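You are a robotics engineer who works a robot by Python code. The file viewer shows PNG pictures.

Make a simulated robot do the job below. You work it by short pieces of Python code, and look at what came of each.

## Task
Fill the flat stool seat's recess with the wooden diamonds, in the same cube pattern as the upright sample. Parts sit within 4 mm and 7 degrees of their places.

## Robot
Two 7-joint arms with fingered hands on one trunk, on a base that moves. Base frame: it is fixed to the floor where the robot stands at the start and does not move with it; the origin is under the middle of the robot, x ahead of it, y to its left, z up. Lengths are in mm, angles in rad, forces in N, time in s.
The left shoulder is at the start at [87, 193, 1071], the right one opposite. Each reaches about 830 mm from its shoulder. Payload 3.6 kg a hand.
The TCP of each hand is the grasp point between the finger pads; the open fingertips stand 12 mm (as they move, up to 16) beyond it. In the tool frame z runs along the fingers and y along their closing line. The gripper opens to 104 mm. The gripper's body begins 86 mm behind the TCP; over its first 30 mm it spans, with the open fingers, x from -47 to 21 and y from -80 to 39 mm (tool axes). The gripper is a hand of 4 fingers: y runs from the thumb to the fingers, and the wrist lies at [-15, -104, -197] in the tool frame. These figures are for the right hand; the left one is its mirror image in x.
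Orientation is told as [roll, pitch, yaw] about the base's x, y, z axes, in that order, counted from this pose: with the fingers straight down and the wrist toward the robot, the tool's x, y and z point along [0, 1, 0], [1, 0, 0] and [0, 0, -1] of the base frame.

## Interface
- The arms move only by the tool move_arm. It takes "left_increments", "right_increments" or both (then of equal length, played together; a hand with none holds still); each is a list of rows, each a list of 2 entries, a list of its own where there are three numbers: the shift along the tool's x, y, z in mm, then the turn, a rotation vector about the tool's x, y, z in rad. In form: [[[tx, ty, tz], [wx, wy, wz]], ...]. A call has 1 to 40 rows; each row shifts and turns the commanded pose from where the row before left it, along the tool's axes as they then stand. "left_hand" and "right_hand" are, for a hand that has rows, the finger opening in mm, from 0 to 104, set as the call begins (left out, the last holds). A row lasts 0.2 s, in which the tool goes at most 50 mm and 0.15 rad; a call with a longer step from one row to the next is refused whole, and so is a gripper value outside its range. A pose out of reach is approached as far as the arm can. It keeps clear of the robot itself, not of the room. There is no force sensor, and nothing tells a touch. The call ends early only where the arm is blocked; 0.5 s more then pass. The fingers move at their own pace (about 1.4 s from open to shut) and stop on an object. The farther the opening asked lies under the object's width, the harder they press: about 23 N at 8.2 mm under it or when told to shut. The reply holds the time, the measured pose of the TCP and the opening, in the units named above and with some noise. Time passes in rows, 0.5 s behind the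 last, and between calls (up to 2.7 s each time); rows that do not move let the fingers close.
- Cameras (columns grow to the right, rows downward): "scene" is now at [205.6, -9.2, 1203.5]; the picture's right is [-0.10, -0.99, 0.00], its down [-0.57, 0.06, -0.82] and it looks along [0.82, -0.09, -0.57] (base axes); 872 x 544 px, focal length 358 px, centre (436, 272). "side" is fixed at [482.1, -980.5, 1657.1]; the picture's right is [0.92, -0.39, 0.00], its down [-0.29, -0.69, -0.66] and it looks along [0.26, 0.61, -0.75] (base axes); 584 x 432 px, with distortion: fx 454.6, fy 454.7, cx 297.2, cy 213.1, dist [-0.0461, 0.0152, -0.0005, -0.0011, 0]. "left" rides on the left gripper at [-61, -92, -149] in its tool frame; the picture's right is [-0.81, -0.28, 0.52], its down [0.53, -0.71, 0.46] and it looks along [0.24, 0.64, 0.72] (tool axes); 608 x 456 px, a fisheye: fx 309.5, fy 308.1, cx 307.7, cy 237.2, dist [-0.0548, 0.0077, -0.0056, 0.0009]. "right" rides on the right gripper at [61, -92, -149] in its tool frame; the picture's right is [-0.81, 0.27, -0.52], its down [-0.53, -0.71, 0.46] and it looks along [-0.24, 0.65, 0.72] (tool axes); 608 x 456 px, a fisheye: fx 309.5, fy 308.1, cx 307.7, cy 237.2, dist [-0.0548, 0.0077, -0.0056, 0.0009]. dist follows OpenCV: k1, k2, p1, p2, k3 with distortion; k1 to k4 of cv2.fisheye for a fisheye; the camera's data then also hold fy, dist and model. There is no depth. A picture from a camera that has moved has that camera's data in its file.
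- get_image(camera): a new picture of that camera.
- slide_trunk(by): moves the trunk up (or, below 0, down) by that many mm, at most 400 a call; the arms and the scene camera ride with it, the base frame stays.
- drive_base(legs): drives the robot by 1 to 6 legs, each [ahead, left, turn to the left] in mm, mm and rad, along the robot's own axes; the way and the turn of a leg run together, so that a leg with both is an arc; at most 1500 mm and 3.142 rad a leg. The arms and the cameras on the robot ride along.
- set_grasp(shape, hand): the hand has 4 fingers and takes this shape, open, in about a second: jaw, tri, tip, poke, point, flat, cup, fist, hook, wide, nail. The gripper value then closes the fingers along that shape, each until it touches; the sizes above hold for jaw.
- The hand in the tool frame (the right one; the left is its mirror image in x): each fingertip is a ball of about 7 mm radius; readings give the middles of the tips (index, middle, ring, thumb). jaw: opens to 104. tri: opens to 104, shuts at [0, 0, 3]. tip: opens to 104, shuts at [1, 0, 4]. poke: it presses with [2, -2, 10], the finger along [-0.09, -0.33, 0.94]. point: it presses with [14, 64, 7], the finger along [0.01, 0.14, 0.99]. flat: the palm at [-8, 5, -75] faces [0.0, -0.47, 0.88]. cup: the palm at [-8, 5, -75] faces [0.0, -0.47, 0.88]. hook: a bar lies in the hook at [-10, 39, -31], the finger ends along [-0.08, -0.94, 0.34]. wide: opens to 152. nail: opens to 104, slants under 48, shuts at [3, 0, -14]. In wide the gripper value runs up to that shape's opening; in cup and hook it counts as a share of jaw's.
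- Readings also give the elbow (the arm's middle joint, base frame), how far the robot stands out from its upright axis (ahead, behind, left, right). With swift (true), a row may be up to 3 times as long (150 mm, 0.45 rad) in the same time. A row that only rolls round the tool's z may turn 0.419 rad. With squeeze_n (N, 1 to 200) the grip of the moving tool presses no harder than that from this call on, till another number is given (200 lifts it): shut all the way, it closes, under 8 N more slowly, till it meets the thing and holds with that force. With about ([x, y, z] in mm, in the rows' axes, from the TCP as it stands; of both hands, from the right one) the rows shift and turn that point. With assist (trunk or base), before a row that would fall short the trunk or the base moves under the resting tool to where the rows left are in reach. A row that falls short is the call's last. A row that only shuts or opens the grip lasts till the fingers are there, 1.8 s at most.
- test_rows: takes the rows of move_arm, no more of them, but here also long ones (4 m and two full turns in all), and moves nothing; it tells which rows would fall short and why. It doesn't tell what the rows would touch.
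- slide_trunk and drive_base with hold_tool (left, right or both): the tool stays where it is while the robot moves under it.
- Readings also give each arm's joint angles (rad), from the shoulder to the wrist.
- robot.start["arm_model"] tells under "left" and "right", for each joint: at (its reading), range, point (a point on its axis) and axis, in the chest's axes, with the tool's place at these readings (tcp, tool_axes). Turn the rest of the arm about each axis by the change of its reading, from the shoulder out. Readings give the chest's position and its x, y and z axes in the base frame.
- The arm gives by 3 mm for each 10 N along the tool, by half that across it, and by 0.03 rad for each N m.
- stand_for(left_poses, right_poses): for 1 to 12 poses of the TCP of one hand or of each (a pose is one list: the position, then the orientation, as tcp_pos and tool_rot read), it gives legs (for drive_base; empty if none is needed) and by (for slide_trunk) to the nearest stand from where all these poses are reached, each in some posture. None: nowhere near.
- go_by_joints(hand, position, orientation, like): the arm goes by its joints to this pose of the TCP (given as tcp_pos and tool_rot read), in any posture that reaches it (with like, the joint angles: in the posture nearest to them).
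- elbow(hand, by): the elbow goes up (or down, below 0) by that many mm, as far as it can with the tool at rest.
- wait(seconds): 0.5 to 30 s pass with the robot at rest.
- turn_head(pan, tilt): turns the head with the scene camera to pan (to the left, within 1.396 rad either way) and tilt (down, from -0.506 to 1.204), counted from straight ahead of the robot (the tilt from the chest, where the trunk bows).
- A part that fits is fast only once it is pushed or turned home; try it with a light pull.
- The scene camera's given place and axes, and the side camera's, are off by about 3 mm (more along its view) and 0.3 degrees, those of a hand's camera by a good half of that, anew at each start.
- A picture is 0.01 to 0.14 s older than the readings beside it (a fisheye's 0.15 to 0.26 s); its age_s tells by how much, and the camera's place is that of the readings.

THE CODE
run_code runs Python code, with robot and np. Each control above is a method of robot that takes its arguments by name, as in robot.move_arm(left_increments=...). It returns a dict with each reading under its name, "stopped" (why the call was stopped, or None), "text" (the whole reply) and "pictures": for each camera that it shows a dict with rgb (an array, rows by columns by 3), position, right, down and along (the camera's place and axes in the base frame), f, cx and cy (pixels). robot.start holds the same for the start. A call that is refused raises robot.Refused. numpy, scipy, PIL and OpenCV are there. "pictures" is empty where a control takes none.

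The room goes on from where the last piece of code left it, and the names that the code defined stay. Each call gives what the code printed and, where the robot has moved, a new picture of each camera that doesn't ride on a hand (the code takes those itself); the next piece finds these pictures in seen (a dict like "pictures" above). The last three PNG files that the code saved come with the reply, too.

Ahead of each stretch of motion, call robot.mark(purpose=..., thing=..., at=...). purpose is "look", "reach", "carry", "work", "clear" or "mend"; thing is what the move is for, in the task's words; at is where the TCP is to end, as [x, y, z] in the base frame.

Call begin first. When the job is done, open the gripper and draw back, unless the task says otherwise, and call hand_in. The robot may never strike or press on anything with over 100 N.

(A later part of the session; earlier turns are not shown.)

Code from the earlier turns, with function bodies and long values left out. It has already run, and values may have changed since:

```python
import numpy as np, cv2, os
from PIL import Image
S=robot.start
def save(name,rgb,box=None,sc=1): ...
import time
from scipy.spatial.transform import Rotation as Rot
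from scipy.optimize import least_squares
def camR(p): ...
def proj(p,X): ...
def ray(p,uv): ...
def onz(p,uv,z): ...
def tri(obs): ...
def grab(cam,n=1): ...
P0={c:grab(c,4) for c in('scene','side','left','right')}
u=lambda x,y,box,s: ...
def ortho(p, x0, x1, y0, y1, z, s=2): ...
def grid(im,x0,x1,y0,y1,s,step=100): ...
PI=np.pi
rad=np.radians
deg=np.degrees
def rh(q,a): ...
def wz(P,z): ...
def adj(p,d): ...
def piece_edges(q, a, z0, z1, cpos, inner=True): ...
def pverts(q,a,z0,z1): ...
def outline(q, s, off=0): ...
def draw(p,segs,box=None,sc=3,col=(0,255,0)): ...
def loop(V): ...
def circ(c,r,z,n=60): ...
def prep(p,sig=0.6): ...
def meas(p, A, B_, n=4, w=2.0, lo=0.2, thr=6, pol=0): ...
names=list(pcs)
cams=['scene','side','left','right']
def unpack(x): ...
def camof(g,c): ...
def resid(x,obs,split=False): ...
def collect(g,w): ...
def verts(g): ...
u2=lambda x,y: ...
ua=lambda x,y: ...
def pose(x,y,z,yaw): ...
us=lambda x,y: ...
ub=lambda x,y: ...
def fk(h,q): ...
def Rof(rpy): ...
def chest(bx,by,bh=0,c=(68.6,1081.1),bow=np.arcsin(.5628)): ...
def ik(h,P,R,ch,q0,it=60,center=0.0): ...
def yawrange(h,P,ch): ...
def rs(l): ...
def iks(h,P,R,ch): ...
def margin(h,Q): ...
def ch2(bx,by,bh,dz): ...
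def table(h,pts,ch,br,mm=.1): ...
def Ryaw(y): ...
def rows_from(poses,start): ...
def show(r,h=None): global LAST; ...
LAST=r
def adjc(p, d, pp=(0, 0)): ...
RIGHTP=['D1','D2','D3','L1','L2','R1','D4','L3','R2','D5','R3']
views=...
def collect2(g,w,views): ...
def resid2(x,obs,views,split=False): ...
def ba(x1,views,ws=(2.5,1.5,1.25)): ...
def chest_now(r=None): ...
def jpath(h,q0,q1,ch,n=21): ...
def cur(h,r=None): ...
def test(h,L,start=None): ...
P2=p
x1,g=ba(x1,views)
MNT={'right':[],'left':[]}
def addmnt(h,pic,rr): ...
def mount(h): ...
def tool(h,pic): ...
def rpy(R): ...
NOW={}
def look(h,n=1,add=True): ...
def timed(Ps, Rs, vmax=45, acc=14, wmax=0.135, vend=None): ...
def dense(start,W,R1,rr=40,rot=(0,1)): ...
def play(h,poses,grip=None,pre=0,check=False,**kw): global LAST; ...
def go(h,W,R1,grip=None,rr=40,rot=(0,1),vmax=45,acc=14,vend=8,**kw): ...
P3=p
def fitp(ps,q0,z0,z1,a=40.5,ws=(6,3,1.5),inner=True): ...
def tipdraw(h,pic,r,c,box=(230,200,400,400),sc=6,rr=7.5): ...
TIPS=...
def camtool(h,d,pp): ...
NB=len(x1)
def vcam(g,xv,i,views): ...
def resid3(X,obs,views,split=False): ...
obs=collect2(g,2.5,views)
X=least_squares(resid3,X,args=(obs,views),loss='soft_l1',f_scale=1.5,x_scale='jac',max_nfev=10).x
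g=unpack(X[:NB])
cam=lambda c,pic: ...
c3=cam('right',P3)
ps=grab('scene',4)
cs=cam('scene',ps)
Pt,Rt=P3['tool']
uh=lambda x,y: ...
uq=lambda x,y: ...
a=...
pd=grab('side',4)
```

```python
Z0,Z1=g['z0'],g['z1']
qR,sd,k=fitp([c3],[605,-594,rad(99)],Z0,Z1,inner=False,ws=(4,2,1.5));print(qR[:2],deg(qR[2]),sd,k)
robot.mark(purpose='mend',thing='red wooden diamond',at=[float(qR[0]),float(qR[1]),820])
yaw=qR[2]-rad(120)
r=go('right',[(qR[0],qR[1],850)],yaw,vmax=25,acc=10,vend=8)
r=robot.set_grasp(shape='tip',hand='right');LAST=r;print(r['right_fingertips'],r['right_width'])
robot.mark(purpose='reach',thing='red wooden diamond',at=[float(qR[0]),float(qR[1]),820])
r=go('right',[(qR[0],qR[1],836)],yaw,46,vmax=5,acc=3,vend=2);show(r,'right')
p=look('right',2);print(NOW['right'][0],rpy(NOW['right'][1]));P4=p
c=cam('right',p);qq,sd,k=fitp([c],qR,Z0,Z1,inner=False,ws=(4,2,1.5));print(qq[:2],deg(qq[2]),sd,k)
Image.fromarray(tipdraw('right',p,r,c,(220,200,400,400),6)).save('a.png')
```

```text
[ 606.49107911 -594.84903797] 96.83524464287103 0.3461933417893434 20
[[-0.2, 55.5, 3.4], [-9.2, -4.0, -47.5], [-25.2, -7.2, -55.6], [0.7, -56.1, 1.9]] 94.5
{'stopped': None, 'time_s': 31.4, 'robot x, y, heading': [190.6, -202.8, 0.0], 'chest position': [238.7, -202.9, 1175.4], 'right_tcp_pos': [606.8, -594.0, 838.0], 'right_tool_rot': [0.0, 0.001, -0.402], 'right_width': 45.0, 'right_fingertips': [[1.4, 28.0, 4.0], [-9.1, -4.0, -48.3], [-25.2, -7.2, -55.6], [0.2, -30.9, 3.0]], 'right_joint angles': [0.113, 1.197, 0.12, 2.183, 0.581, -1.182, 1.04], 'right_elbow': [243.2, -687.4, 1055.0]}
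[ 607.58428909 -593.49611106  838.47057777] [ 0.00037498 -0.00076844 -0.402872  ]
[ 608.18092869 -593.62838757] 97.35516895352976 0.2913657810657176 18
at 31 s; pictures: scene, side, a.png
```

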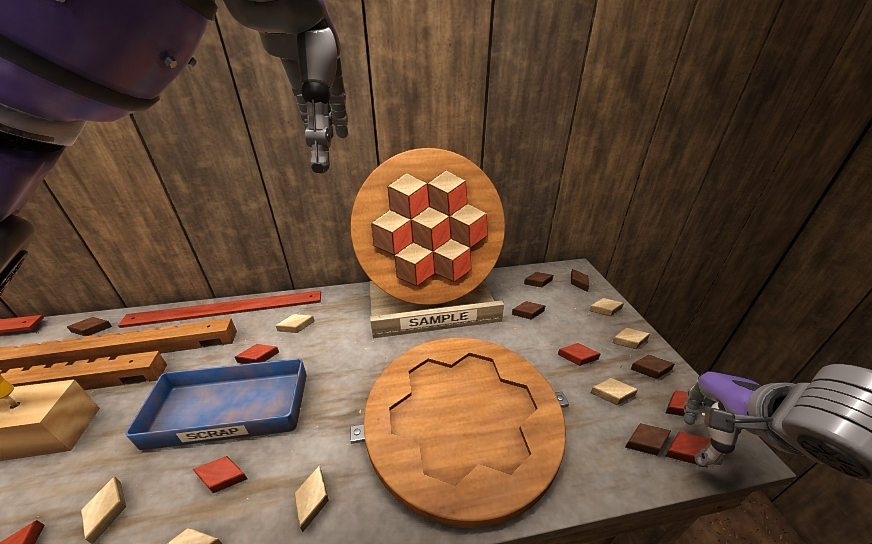

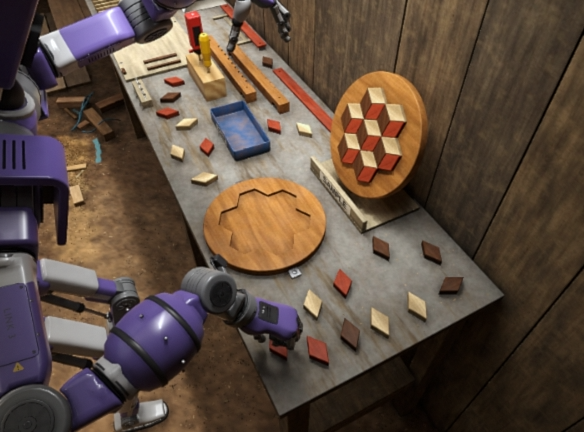

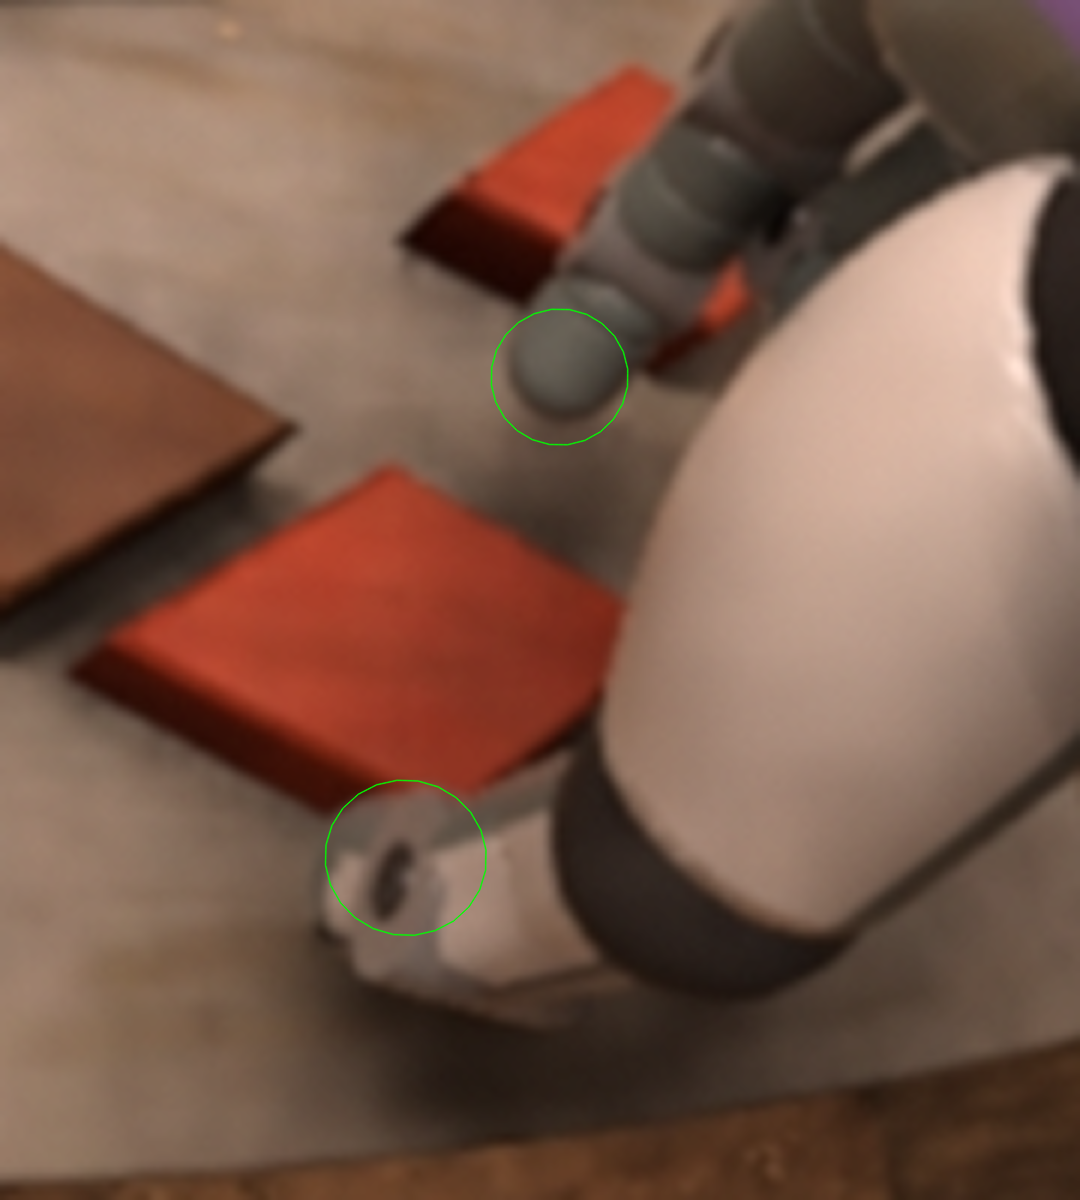

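```python
from matplotlib.path import Path as MPath
```

```text
Traceback (most recent call last):
  File "code26", line 2, in <module>
    from matplotlib.path import Path as MPath
ModuleNotFoundError: No module named 'matplotlib'
at 31 s; pictures: none, as the robot has not moved
```

```python
save('a.png',P4['rgb'],None,2.5)
```

```text
at 31 s; pictures: a.png
```

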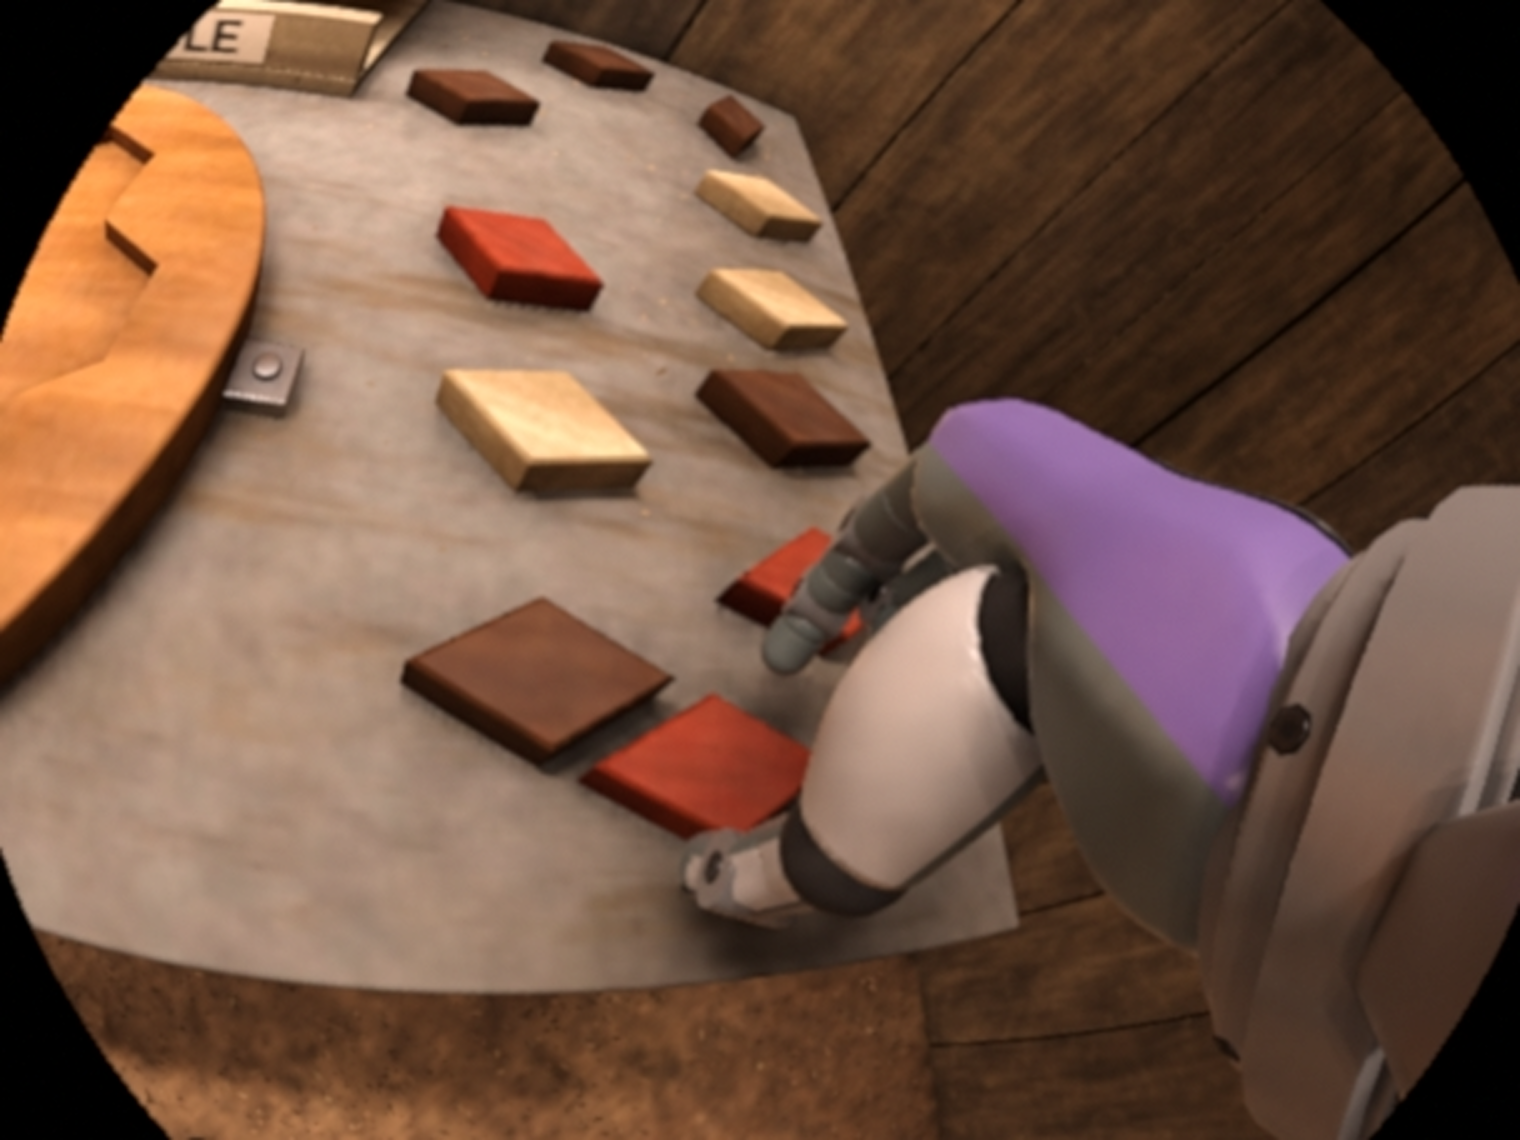

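```python
def mkmask(polys,mirror=False):
    m=np.ones((456,608),np.uint8)
    yy,xx=np.mgrid[:456,:608];m[np.hypot(xx-307.7,yy-237.2)>312]=0
    for P in polys:
        P=np.array(P,float)/2.5
        if mirror:P[:,0]=607-P[:,0]
        cv2.fillPoly(m,[P.round().astype(np.int32)],0)
    return cv2.erode(m,np.ones((5,5),np.uint8))
HP=[[(755,650),(775,610),(835,515),(920,445),(950,400),(1020,393),(1170,460),(1350,540),(1460,478),(1520,478),(1520,1140),(1245,1140),(1190,950),(1090,890),(1040,780),(900,905),(790,932),(690,915),(676,870),(690,830),(760,815),(795,795),(805,740),(825,680),(815,660),(790,680),(765,672)]]
MASK={'right':mkmask(HP),'left':mkmask(HP,True)}
SH=dict(a=40.5,t=16.4)
SE=dict(x=g['seat'][0],y=g['seat'][1],th=g['seat'][2],s=g['s'],off=g['off'],zs=g['zs'],zf=g['zf'],R=g['R'])
WORLD={n:np.r_[g['p'][n],g['z0']] for n in names}   # x,y,phi,z of the underside
WORLD['R3']=np.r_[qq,g['z0']]
PLACED={}
def pv(q,sh=None):
    sh=sh or SH;V=pverts(q,sh['a'],q[3],q[3]+sh['t'])
    if len(q)>4:
        c=np.array([q[0],q[1],q[3]+sh['t']]);V=Rot.from_rotvec([q[4],q[5],0]).apply(V-c)+c
    return V
def sv(se=None):
    se=se or SE;O=outline([se['x'],se['y'],se['th']],se['s'],se['off'])
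    return np.r_[wz(O,se['zs']),wz(O,se['zf']),circ([se['x'],se['y']],se['R'],se['zs'],72)]
def hidden(X,cp,W,skip=None,m=1.0):
    d=cp-X
    for n,q in W.items():
        if n==skip or np.hypot(*(q[:2]-X[:2]))>120:continue
        t0=max((q[3]-X[2])/d[2],0);t1=(q[3]+SH['t']-X[2])/d[2]
        if t1<=0.004:continue
        for an in(q[2]+PI/3,q[2]-PI/3):
            nn=np.array([np.cos(an),np.sin(an)]);o=(X[:2]-q[:2])@nn;v=d[:2]@nn+1e-9;hw=SH['a']*.433+m
            ta,tb=sorted(((-hw-o)/v,(hw-o)/v));t0=max(t0,ta);t1=min(t1,tb)
        if t0<t1:return True
    return False
def rimhid(X,cp,O):
    if X[2]>SE['zs']-.5 or np.hypot(X[0]-SE['x'],X[1]-SE['y'])>SE['R']:return False
    Y=X+(cp-X)*(SE['zs']-X[2])/(cp[2]-X[2])
    return cv2.pointPolygonTest(O,(float(Y[0]),float(Y[1])),True)<1.0
def inside(P,q,m=0):
    return all(abs((P[:2]-q[:2])@np.array([np.cos(an),np.sin(an)]))<SH['a']*.433+m for an in(q[2]+PI/3,q[2]-PI/3))
def gather(p,mask,W,w,use=None,seat=True,maxd=420,nper=5):
    L=[];cp=p['position'];SV=sv();O=SV[:18,:2].astype(np.float32)
    def add(key,V,i,j,n,lo,pol,wt,thr=6,ww=None):
        for m in meas(p,V[i],V[j],n,ww or w,lo,thr,pol):
            X=V[i]+(V[j]-V[i])*m[0];u_,v_=np.round(m[1]).astype(int)
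            if mask is not None and not mask[min(v_,mask.shape[0]-1),min(u_,mask.shape[1]-1)]:continue
            if hidden(X,cp,W,key) or rimhid(X,cp,O):continue
            L.append((key,i,j,m[0],m[1],m[2],wt))
    for n,q in W.items():
        if use is not None and n not in use:continue
        if np.linalg.norm(np.r_[q[:2],q[3]]-cp)>maxd or ((np.r_[q[:2],q[3]]-cp)@p['along'])<40:continue
        V=pv(q)
        for i,j,k in piece_edges(q,SH['a'],0,0,cp):
            if k=='bot': add(n,V,i,j,nper,.15,0,.7);continue
            mid=(V[i]+V[j])/2;e=V[j]-V[i];out=mid+np.array([e[1],-e[0],0])/np.linalg.norm(e)*5
            nb=any(m!=n and abs(W[m][3]-q[3])<3 and inside(out,W[m]) for m in W)
            if nb: add(n,V,i,j,nper,.15,1,.7)
            elif k=='in': add(n,V,i,j,nper,.15,1,.5)
            else: add(n,V,i,j,nper,.15,0,1)
    if seat and np.hypot(SE['x']-cp[0],SE['y']-cp[1])<maxd+100:
        for i in range(18):
            j=(i+1)%18;d=SV[j]-SV[i];nin=np.array([-d[1],d[0]]);nin/=np.linalg.norm(nin)
            v=cp-(SV[i]+SV[j])/2
            if np.linalg.norm(v)>maxd:continue
            wide=8*(nin@v[:2])/np.linalg.norm(v)*p['f']/np.linalg.norm(v)
            mid=(SV[i]+SV[j])/2;occ=any(abs(W[m][3]-SE['zf'])<4 and inside(mid+np.r_[nin*6,0],W[m]) for m in W)
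            if wide>3 and not occ:
                add('seat',SV,i,j,5,.15,-1,1);add('seat',SV,i+18,j+18,5,.15,1,.7)
            elif wide<-1.5 and not occ: add('seat',SV,i,j,3,.25,0,.4,thr=4)
        for i in range(72):
            X=SV[36+i]
            if np.linalg.norm(X-cp)<maxd: add('seat',SV,36+i,36+(i+1)%72,1,.499,0,.5,thr=10)
    return L
def vres(p,L,Vs):
    if not L:return np.zeros(0)
    X=np.array([Vs[o[0]][o[1]]*(1-o[3])+Vs[o[0]][o[2]]*o[3] for o in L])
    return ((proj(p,X)-np.array([o[4] for o in L]))*np.array([o[5] for o in L])).sum(1)*np.array([o[6] for o in L])/.6
def solve(h,pic,W,free={},ws=(4,2,1.5),use=None,sig=(1.0,.002),mask='auto',maxd=420,d0=None):
    # free: name -> prior sigmas for (x,y,phi,z[,rx,ry]); returns camera, pieces
    prep(pic);W={k:np.array(v,float) for k,v in W.items()};W0={k:v.copy() for k,v in W.items()}
    if isinstance(mask,str):mask=MASK.get(h)
    c0=cam(h,pic);R=camR(c0);piv=pic['tool'][0] if 'tool' in pic else c0['position']
    def mk(d):
        Rd=Rot.from_rotvec(d[3:]).as_matrix();c=dict(c0);c['right'],c['down'],c['along']=R@Rd.T;c['position']=piv+Rd@(c0['position']-piv)+d[:3];return c
    sg=np.concatenate([[sig[0]]*3,[sig[1]]*3]+[np.array(v,float) for v in free.values()]);z=np.zeros(len(sg))
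    if d0 is not None:z[:6]=d0/sg[:6]
    def un(z):
        v=z*sg;k=6;Wn=dict(W0)
        for n,s in free.items():
            Wn[n]=W0[n].copy();Wn[n][:len(s)]+=v[k:k+len(s)];k+=len(s)
        return mk(v[:6]),Wn
    SV=sv()
    for w in ws:
        c,Wn=un(z);L=gather(c,mask,Wn,w,use,maxd=maxd);V0={n:pv(q) for n,q in Wn.items()};V0['seat']=SV
        def f(z):
            c,Wn=un(z);Vs=dict(V0)
            for n in free:Vs[n]=pv(Wn[n])
            r=vres(c,L,Vs);r=np.sign(r)*np.sqrt(2*(np.sqrt(1+r*r)-1)) if w>3 else np.sign(r)*np.sqrt(np.log1p(r*r))
            return np.r_[r,z]
        s=least_squares(f,z,diff_step=None,max_nfev=15);z=s.x
    c,Wn=un(z);Vs={n:pv(q) for n,q in Wn.items()};Vs['seat']=SV;r=vres(c,L,Vs)
    v=z*sg;out=dict(c=c,W=Wn,d=v[:6],L=L,rms=float(np.sqrt(np.mean(np.minimum(r*r,9)))*.6) if len(r) else 9,sd=np.sqrt(np.diag(np.linalg.inv(s.jac.T@s.jac)))*sg)
    out['cnt']={n:sum(o[0]==n for o in L) for n in list(free)+['seat']}
    out['prms']={n:round(float(np.sqrt(np.mean([min(x*x,9) for x,o in zip(r,L) if o[0]==n] or [9]))*.6),2) for n in free}
    if 'tool' in pic: out['tool']=(piv+v[:3],Rot.from_rotvec(v[3:6]).as_matrix()@pic['tool'][1])
    return out
def viz(o,box=(130,130,400,400),sc=4,extra=[],lines=True):
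    segs=[]
    for n,q in o['W'].items():
        V=pv(q)
        if (V[0]-o['c']['position'])@o['c']['along']>30: segs+=loop(V[:4])
    segs+=loop(sv()[:18]);im=draw(o['c'],segs if lines else [],box,sc)
    for l in o['L']:
        cv2.circle(im,tuple(np.round((l[4]-box[:2]+.5)*sc-.5).astype(int).tolist()),2,(0,120,255),-1)
    for A,B_ in extra:
        uv=(proj(o['c'],np.array([A,B_]))-box[:2]+.5)*sc-.5;cv2.line(im,*[tuple(np.round(a).astype(int).tolist()) for a in uv],(255,0,255),1,cv2.LINE_AA)
    return im
def fmt(q): return np.round([q[0],q[1],deg(q[2])]+list(q[3:4])+list(deg(q[4:])),1)
t=time.time()
o=solve('right',P4,WORLD,{'R3':(5,5,.1)});print(time.time()-t,o['d'],o['rms'],o['cnt'],fmt(o['W']['R3']),o['sd'],o['tool'][0],rpy(o['tool'][1]))
Image.fromarray(viz(o,(0,0,400,400),3.5)).save('a.png')
o3=solve('right',P3,WORLD,{'R3':(5,5,.1)});print(o3['d'],o3['rms'],fmt(o3['W']['R3']),o3['tool'][0],rpy(o3['tool'][1]))
W2=dict(WORLD);W2['R3']=np.r_[g['p']['R3'],Z0];o2=solve('right',P2,W2);print(o2['d'],o2['rms'],o2['tool'][0],rpy(o2['tool'][1]))
```

```text
1.3588619232177734 [-1.24060966 -0.15436453 -1.35955722 -0.00013473  0.00102275 -0.00046067] 0.25661960428918223 {'R3': 17, 'seat': 39} [ 606.4 -593.1   97.3  800.6] [0.19225427 0.18945176 0.31944564 0.00121269 0.00111322 0.00101358 0.20713156 0.32208623 0.01117239] [ 606.34367943 -593.65047559  837.11102055] [-0.00015015  0.00011948 -0.4033325 ]
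[ 0.15691971  1.20585535 -0.53386518  0.00063349  0.00079841 -0.00047898] 0.2829837365573641 [ 606.6 -593.5   96.9  800.6] [ 595.28837432 -641.71207287  834.31407494] [ 0.00044966  0.005638   -0.29301959]
[-0.70053546 -0.15312579 -0.07040122  0.00036049  0.00052039 -0.00009201] 0.22443753265353694 [ 596.81190446 -641.0758713   889.81545923] [ 0.00133781 -0.00351349 -0.30233533]
at 31 s; pictures: a.png
```

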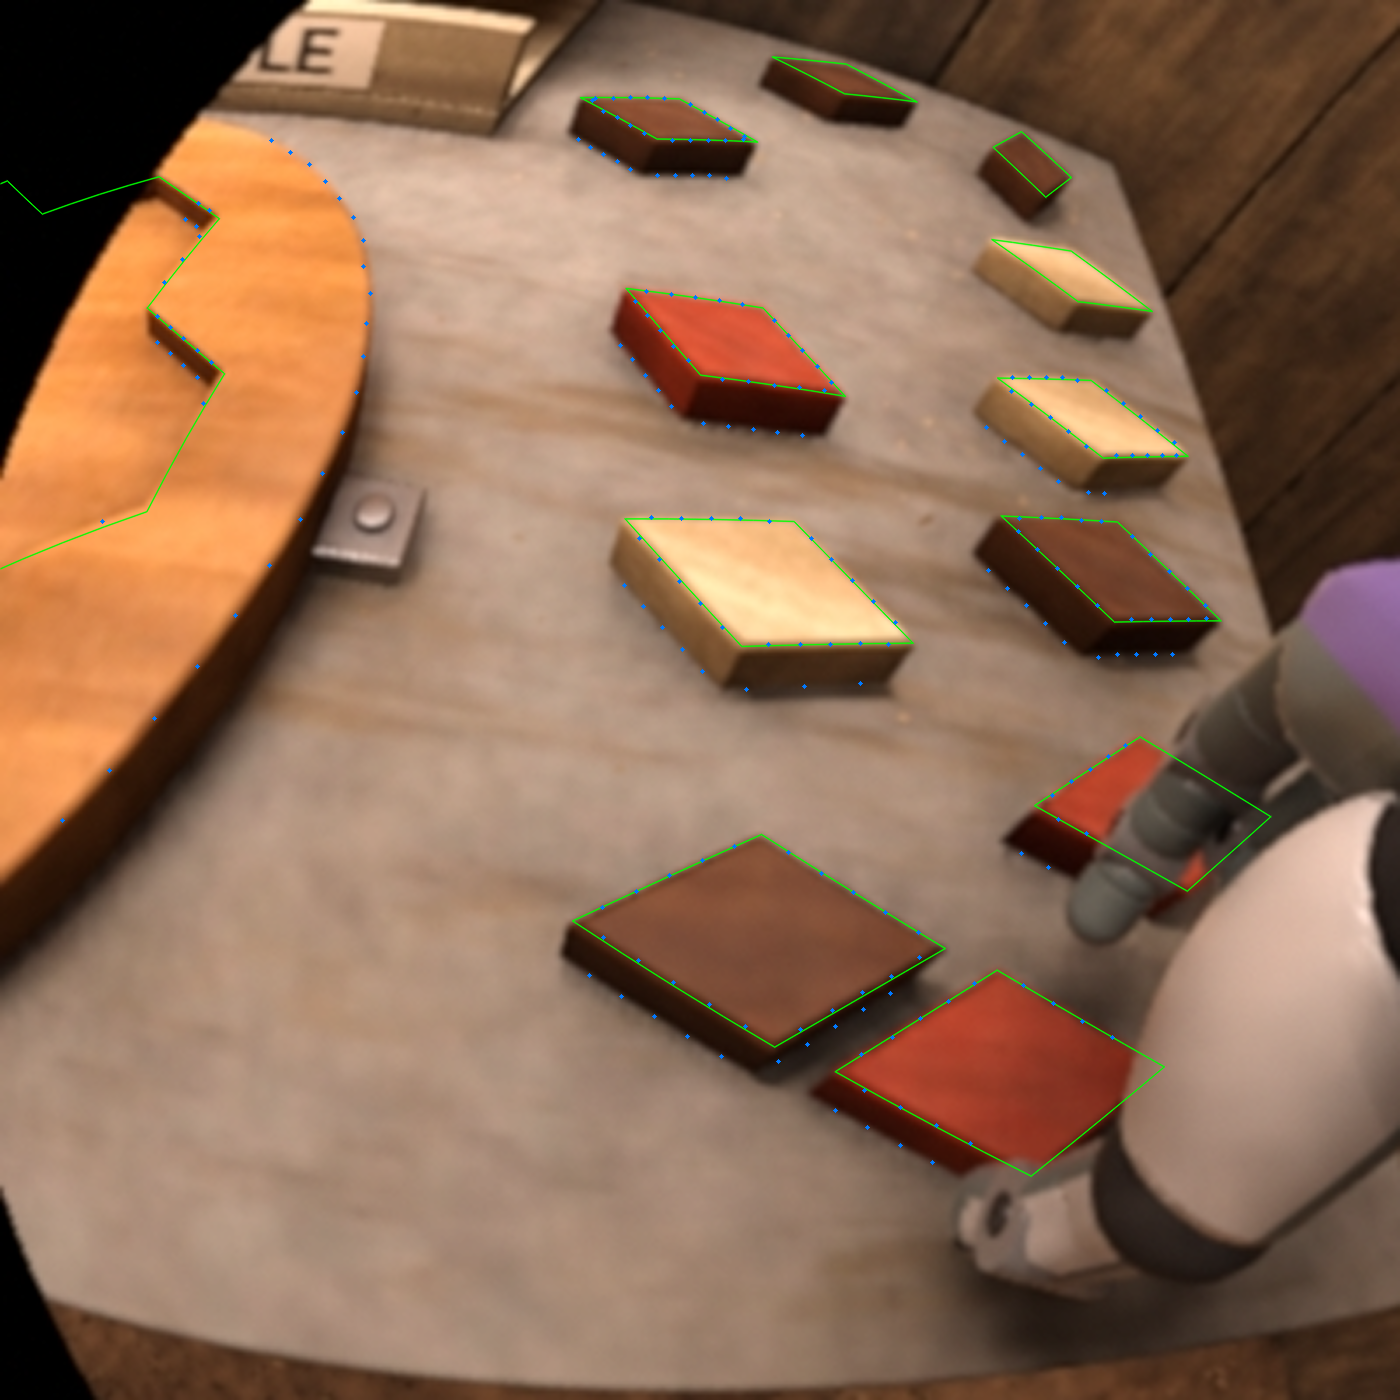

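```python
WORLD['R3']=o['W']['R3'];NOW['right']=o['tool']
CMD={'right':(np.array([597,-641,890.]),Ryaw(rad(-17.3)))}
# replay the rows sent so far, to keep track of the commanded pose
CMD['right']=(np.array([606.6,-594.6,837.05]),Ryaw(qR[2]-rad(120)))
_play=play
def play(h,poses,grip=None,pre=0,check=False,**kw):
    rows=rows_from(poses,NOW[h]);r=_play(h,poses,grip,pre,check,**kw)
    if h in CMD:
        P,R=CMD[h]
        for a,b in rows:P=P+R@np.array(a);R=R@Rot.from_rotvec(b).as_matrix()
        CMD[h]=(P,R)
    return r
HIST=[]
def loc(h,free={},W=None,n=2,**kw):
    exp=NOW[h];p=look(h,n);o=solve(h,p,WORLD if W is None else W,free,**kw);o['pic']=p;NOW[h]=o['tool']
    e=o['tool'][0]-exp[0];er=rpy(o['tool'][1])-rpy(exp[1]);ec=o['tool'][0]-CMD[h][0] if h in CMD else e
    HIST.append((h,exp,o['tool'],CMD.get(h)))
    print(h,'tcp',np.round(o['tool'][0],1),'rpy',np.round(deg(rpy(o['tool'][1])),2),'vs aim',np.round(e,1),np.round(deg(er),2),'vs cmd',np.round(ec,1),'d',np.round(o['d'][:3],1),'rms',round(o['rms'],2),len(o['L']),o['cnt'],o['prms'])
    return o
q=WORLD['R3'];yaw=q[2]-rad(120);Rt=Ryaw(yaw)
tgt=np.r_[q[:2],819.5]-Rt@np.array([.8,-1.2,0])
r=go('right',[tgt],yaw,vmax=8,acc=5,vend=3)
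o5=loc('right',{'R3':(3,3,.1)});print(fmt(o5['W']['R3']),r['right_fingertips'])
Image.fromarray(viz(o5,(220,220,380,380),6)).save('a.png')
```

```text
right tcp [ 606.3 -596.5  820. ] rpy [  0.04   0.1  -23.08] vs aim [-0.9 -2.2  0.5] [ 0.04  0.1  -0.38] vs cmd [-1.2 -1.2  0.5] d [0.1 0.6 0.4] rms 0.31 259 {'R3': 17, 'seat': 29} {'R3': 0.29}
[ 606.6 -593.2   97.4  800.6] [[0.5, 29.2, 4.6], [-7.2, -4.1, -47.5], [-25.3, -6.4, -56.4], [0.2, -30.9, 3.0]]
at 33 s; pictures: scene, side, a.png
```

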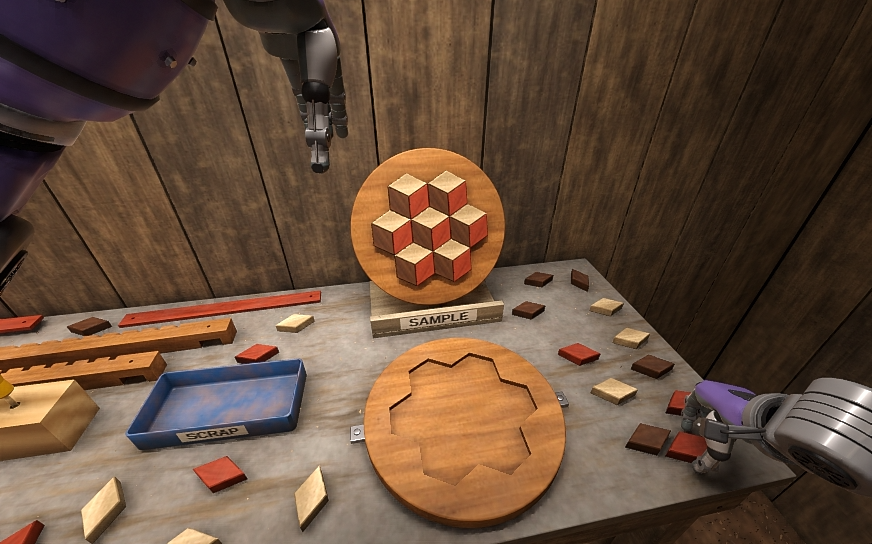

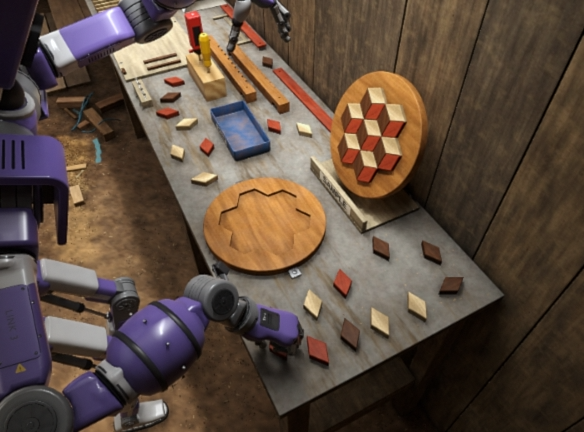

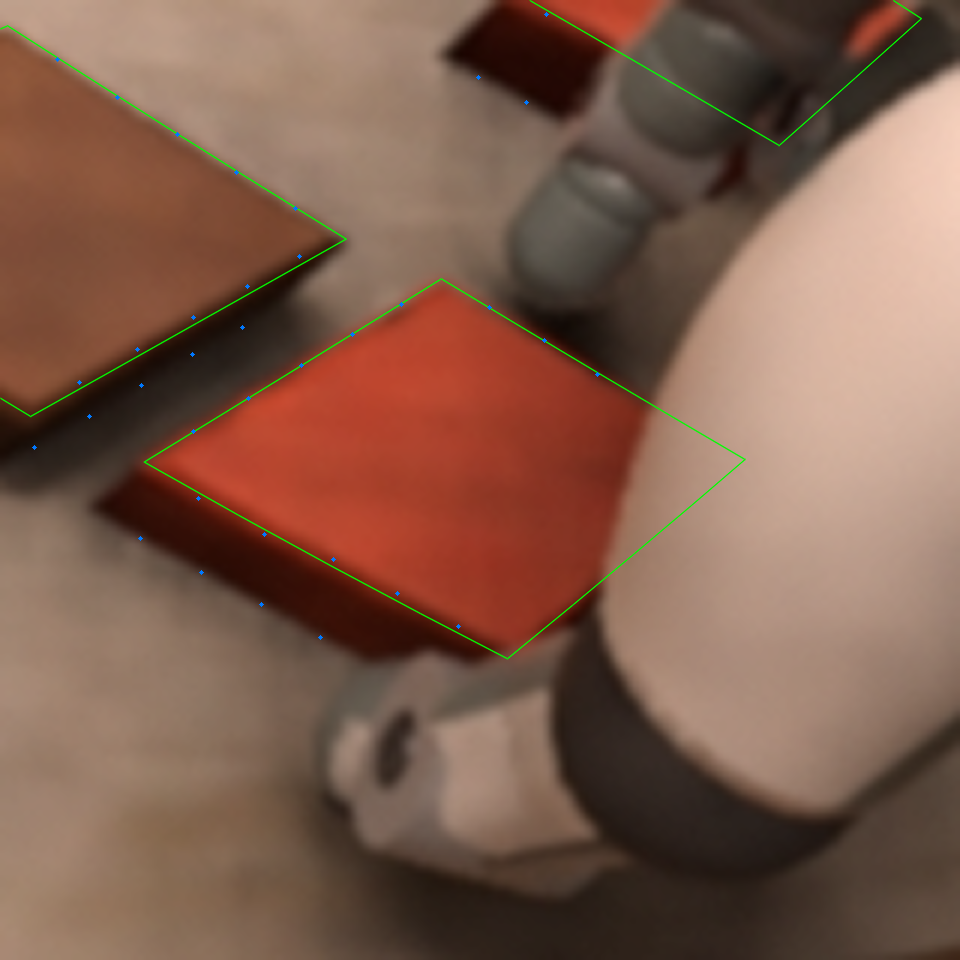

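```python
r=play('right',[],0,pre=1,squeeze_n=5);show(r,'right')
o6=loc('right',{'R3':(3,3,.1)});print(fmt(o6['W']['R3']))
Image.fromarray(viz(o6,(220,220,380,380),6)).save('a.png')
```

```text
{'stopped': None, 'time_s': 33.8, 'robot x, y, heading': [190.6, -202.8, 0.0], 'chest position': [238.7, -203.0, 1175.4], 'right_tcp_pos': [606.7, -597.2, 819.8], 'right_tool_rot': [0.0, 0.001, -0.402], 'right_width': 33.8, 'right_fingertips': [[0.8, 21.9, 3.5], [-9.2, -4.5, -49.4], [-25.8, -6.9, -58.2], [-0.5, -24.8, 3.4]], 'right_joint angles': [0.122, 1.169, 0.077, 2.145, 0.543, -1.145, 1.031], 'right_elbow': [241.6, -684.2, 1045.7]}
right tcp [ 606.5 -596.9  819.6] rpy [  0.04   0.06 -23.08] vs aim [ 0.2 -0.4 -0.4] [-0.01 -0.04 -0.  ] vs cmd [-1.  -1.7  0.2] d [ 0.2  0.1 -0.1] rms 0.32 260 {'R3': 17, 'seat': 29} {'R3': 0.34}
[ 607.3 -593.5   96.9  800.6]
at 34 s; pictures: scene, side, a.png
```

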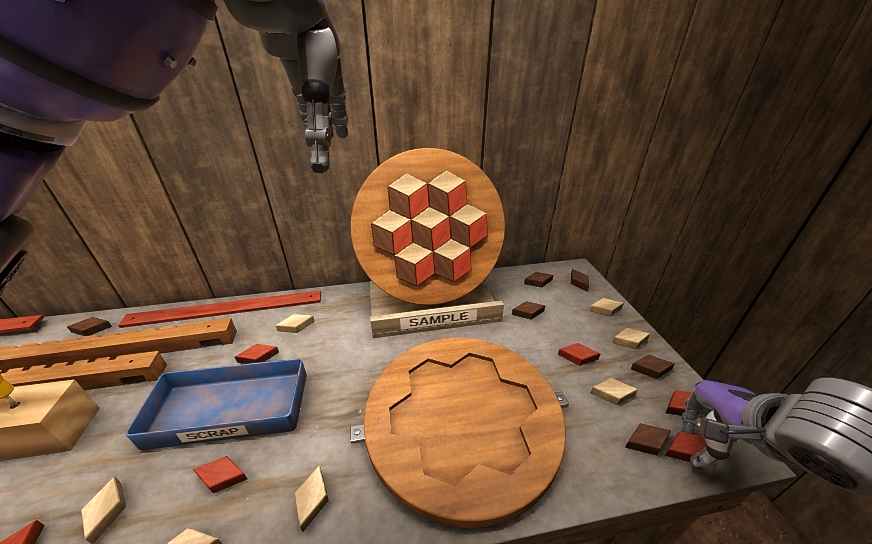

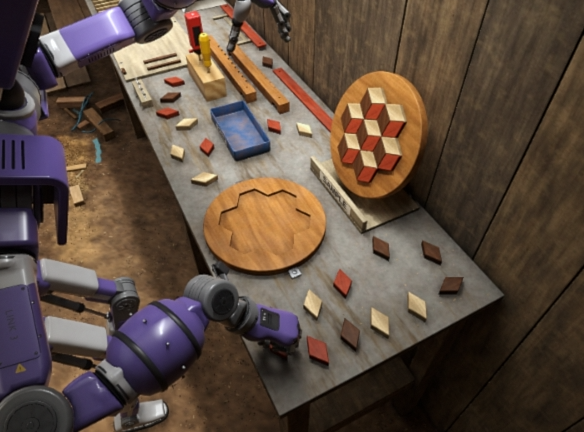

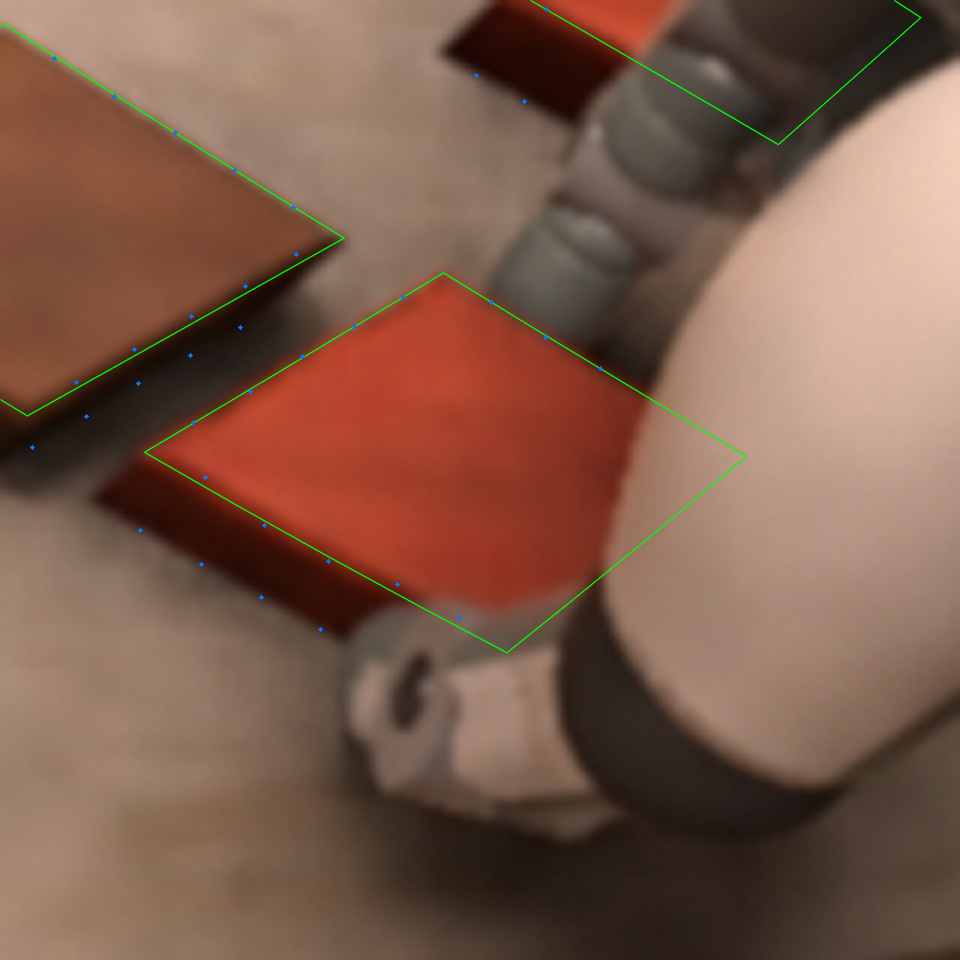

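```python
HP2=HP+[[(690,830),(700,800),(740,795),(795,785),(800,830)],[(750,670),(765,630),(800,590),(830,670),(795,705),(760,695)]]
MASK={'right':mkmask(HP2),'left':mkmask(HP2,True)}
HEX={'H0':None,'FL':30,'L':90,'NL':150,'NR':210,'R':270,'FR':330}
def slot(n):
    hx,c=n[:-1],n[-1];s=SE['s'];th=SE['th'];P=np.array([SE['x'],SE['y']]);e=lambda a:np.array([np.cos(th+rad(a)),np.sin(th+rad(a))])
    if HEX[hx] is not None:P=P+np.sqrt(3)*s*e(HEX[hx])
    a={'l':0,'d':120,'r':240}[c];P=P+s/2*e(a)
    return np.r_[P,(th+rad(a+90)+PI/3)%PI-PI/3,SE['zf']]
SL=[h+c for h in HEX for c in 'ldr']
for n in SL:print(n,fmt(slot(n)),end='; ')
def wrap(a,ref=0,per=PI): return ref+(a-ref+per/2)%per-per/2
def inhand(q,T):
    Rp=Rot.from_euler('z',q[2]).as_matrix()
    if len(q)>4:Rp=Rot.from_rotvec([q[4],q[5],0]).as_matrix()@Rp
    return (np.array([q[0],q[1],q[3]+SH['t']])-T[0])@T[1],T[1].T@Rp
def heldpose(ih,T):
    P=T[0]+T[1]@ih[0];Rp=T[1]@ih[1];ph=np.arctan2(Rp[1,0],Rp[0,0]);rv=Rot.from_matrix(Rp@Rot.from_euler('z',-ph).as_matrix()).as_rotvec()
    return np.r_[P[:2],ph,P[2]-SH['t'],rv[:2]]
def toolfor(ih,q,yaw_ref):
    Rp=Ryaw(0)@ih[1];ph0=np.arctan2(Rp[1,0],Rp[0,0]);y=wrap(q[2]-ph0,yaw_ref);R=Ryaw(y)
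    return np.array([q[0],q[1],q[3]+SH['t']])-R@ih[0],y
IH=inhand(o6['W']['R3'],o6['tool']);print(IH)
def carry(h,name,sl,yref,zb,zc=885,via=[],off=(0,0),**kw):
    q=slot(sl).copy();Pf,y=toolfor(IH,q,rad(yref));q[3]=zb;q[:2]+=off;P,y=toolfor(IH,q,rad(yref))
    robot.mark(purpose='carry',thing={'R':'red','D':'dark','L':'light'}[name[0]]+' wooden diamond',at=[round(float(v),1) for v in Pf])
    P0_=NOW[h][0];WORLD.pop(name,None)
    W=[(P0_[0],P0_[1],zc)]+list(via)+[(P[0],P[1],zc),P]
    Ltot=np.linalg.norm(np.diff(np.array([P0_]+W),axis=0),axis=1).sum()
    return go(h,W,y,rr=45,rot=(22/Ltot,1-22/Ltot),check=True,vend=6,**kw)
def lochold(h,name,sig=(1,1,.03,.3,.03,.03),**kw):
    p=look(h,2,add=False);W=dict(WORLD);W[name]=heldpose(IH,p['tool']);NOW[h]=AIM[h]
    return loc(h,{name:sig},W,**kw)
AIM={}
r=carry('right','R3','NRr',34,828);AIM['right']=NOW['right'];show(r,'right')
o7=lochold('right','R3',sig=(2,2,.03,1.5,.03,.03));print(fmt(o7['W']['R3']),fmt(heldpose(IH,o7['tool'])),fmt(slot('NRr')))
Image.fromarray(viz(o7,(60,30,420,400),3.5)).save('a.png')
Image.fromarray(viz(o7,(220,220,380,380),6,lines=False)).save('b.png')
```

```text
H0l [ 712.9 -285.8   94.2  815.9]; H0d [ 680.1 -270.    34.2  815.9]; H0r [ 682.8 -306.3  -25.8  815.9]; FLl [ 773.1 -244.8   94.2  815.9]; FLd [ 740.3 -229.    34.2  815.9]; FLr [ 743.  -265.3  -25.8  815.9]; Ll [ 707.5 -213.1   94.2  815.9]; Ld [ 674.7 -197.3   34.2  815.9]; Lr [ 677.4 -233.6  -25.8  815.9]; NLl [ 647.2 -254.1   94.2  815.9]; NLd [ 614.4 -238.3   34.2  815.9]; NLr [ 617.1 -274.6  -25.8  815.9]; NRl [ 652.6 -326.8   94.2  815.9]; NRd [ 619.8 -311.    34.2  815.9]; NRr [ 622.5 -347.3  -25.8  815.9]; Rl [ 718.3 -358.5   94.2  815.9]; Rd [ 685.5 -342.6   34.2  815.9]; Rr [ 688.2 -379.   -25.8  815.9]; FRl [ 778.5 -317.5   94.2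  815.9]; FRd [ 745.7 -301.6   34.2  815.9]; FRr [ 748.4 -338.   -25.8  815.9]; (array([ 3.45741488, -0.65546353,  2.65821829]), array([[ 0.86625643, -0.49959921,  0.00064802],
       [-0.49959844, -0.86625647, -0.00106061],
       [ 0.00109123,  0.000595  , -0.99999923]]))
{'stopped': None, 'time_s': 37.1, 'robot x, y, heading': [190.7, -202.8, 0.0], 'chest position': [238.5, -203.0, 1177.8], 'right_tcp_pos': [623.1, -348.8, 846.1], 'right_tool_rot': [-0.002, 0.0, 0.602], 'right_width': 30.7, 'right_fingertips': [[-0.1, 22.0, 3.4], [-8.5, -2.6, -57.7], [-24.9, -5.6, -64.4], [0.6, -24.2, 3.1]], 'right_joint angles': [0.855, 0.885, -0.599, 2.234, 0.784, -1.23, 0.311], 'right_elbow': [351.8, -625.7, 979.1]}
right tcp [ 624.5 -348.   845.3] rpy [-0.1  -0.05 34.57] vs aim [-0.5  1.8 -1.7] [-0.1  -0.05  0.3 ] vs cmd [-0.1  0.  -1.3] d [ 0.3  1.1 -0.5] rms 0.27 190 {'R3': 10, 'seat': 108} {'R3': 0.48}
[ 620.1 -345.9  153.9  826.5   -0.7    0.9] [ 622.  -345.5  154.5  826.3   -0.    -0.2] [ 622.5 -347.3  -25.8  815.9]
at 37 s; pictures: scene, side, a.png, b.png
```

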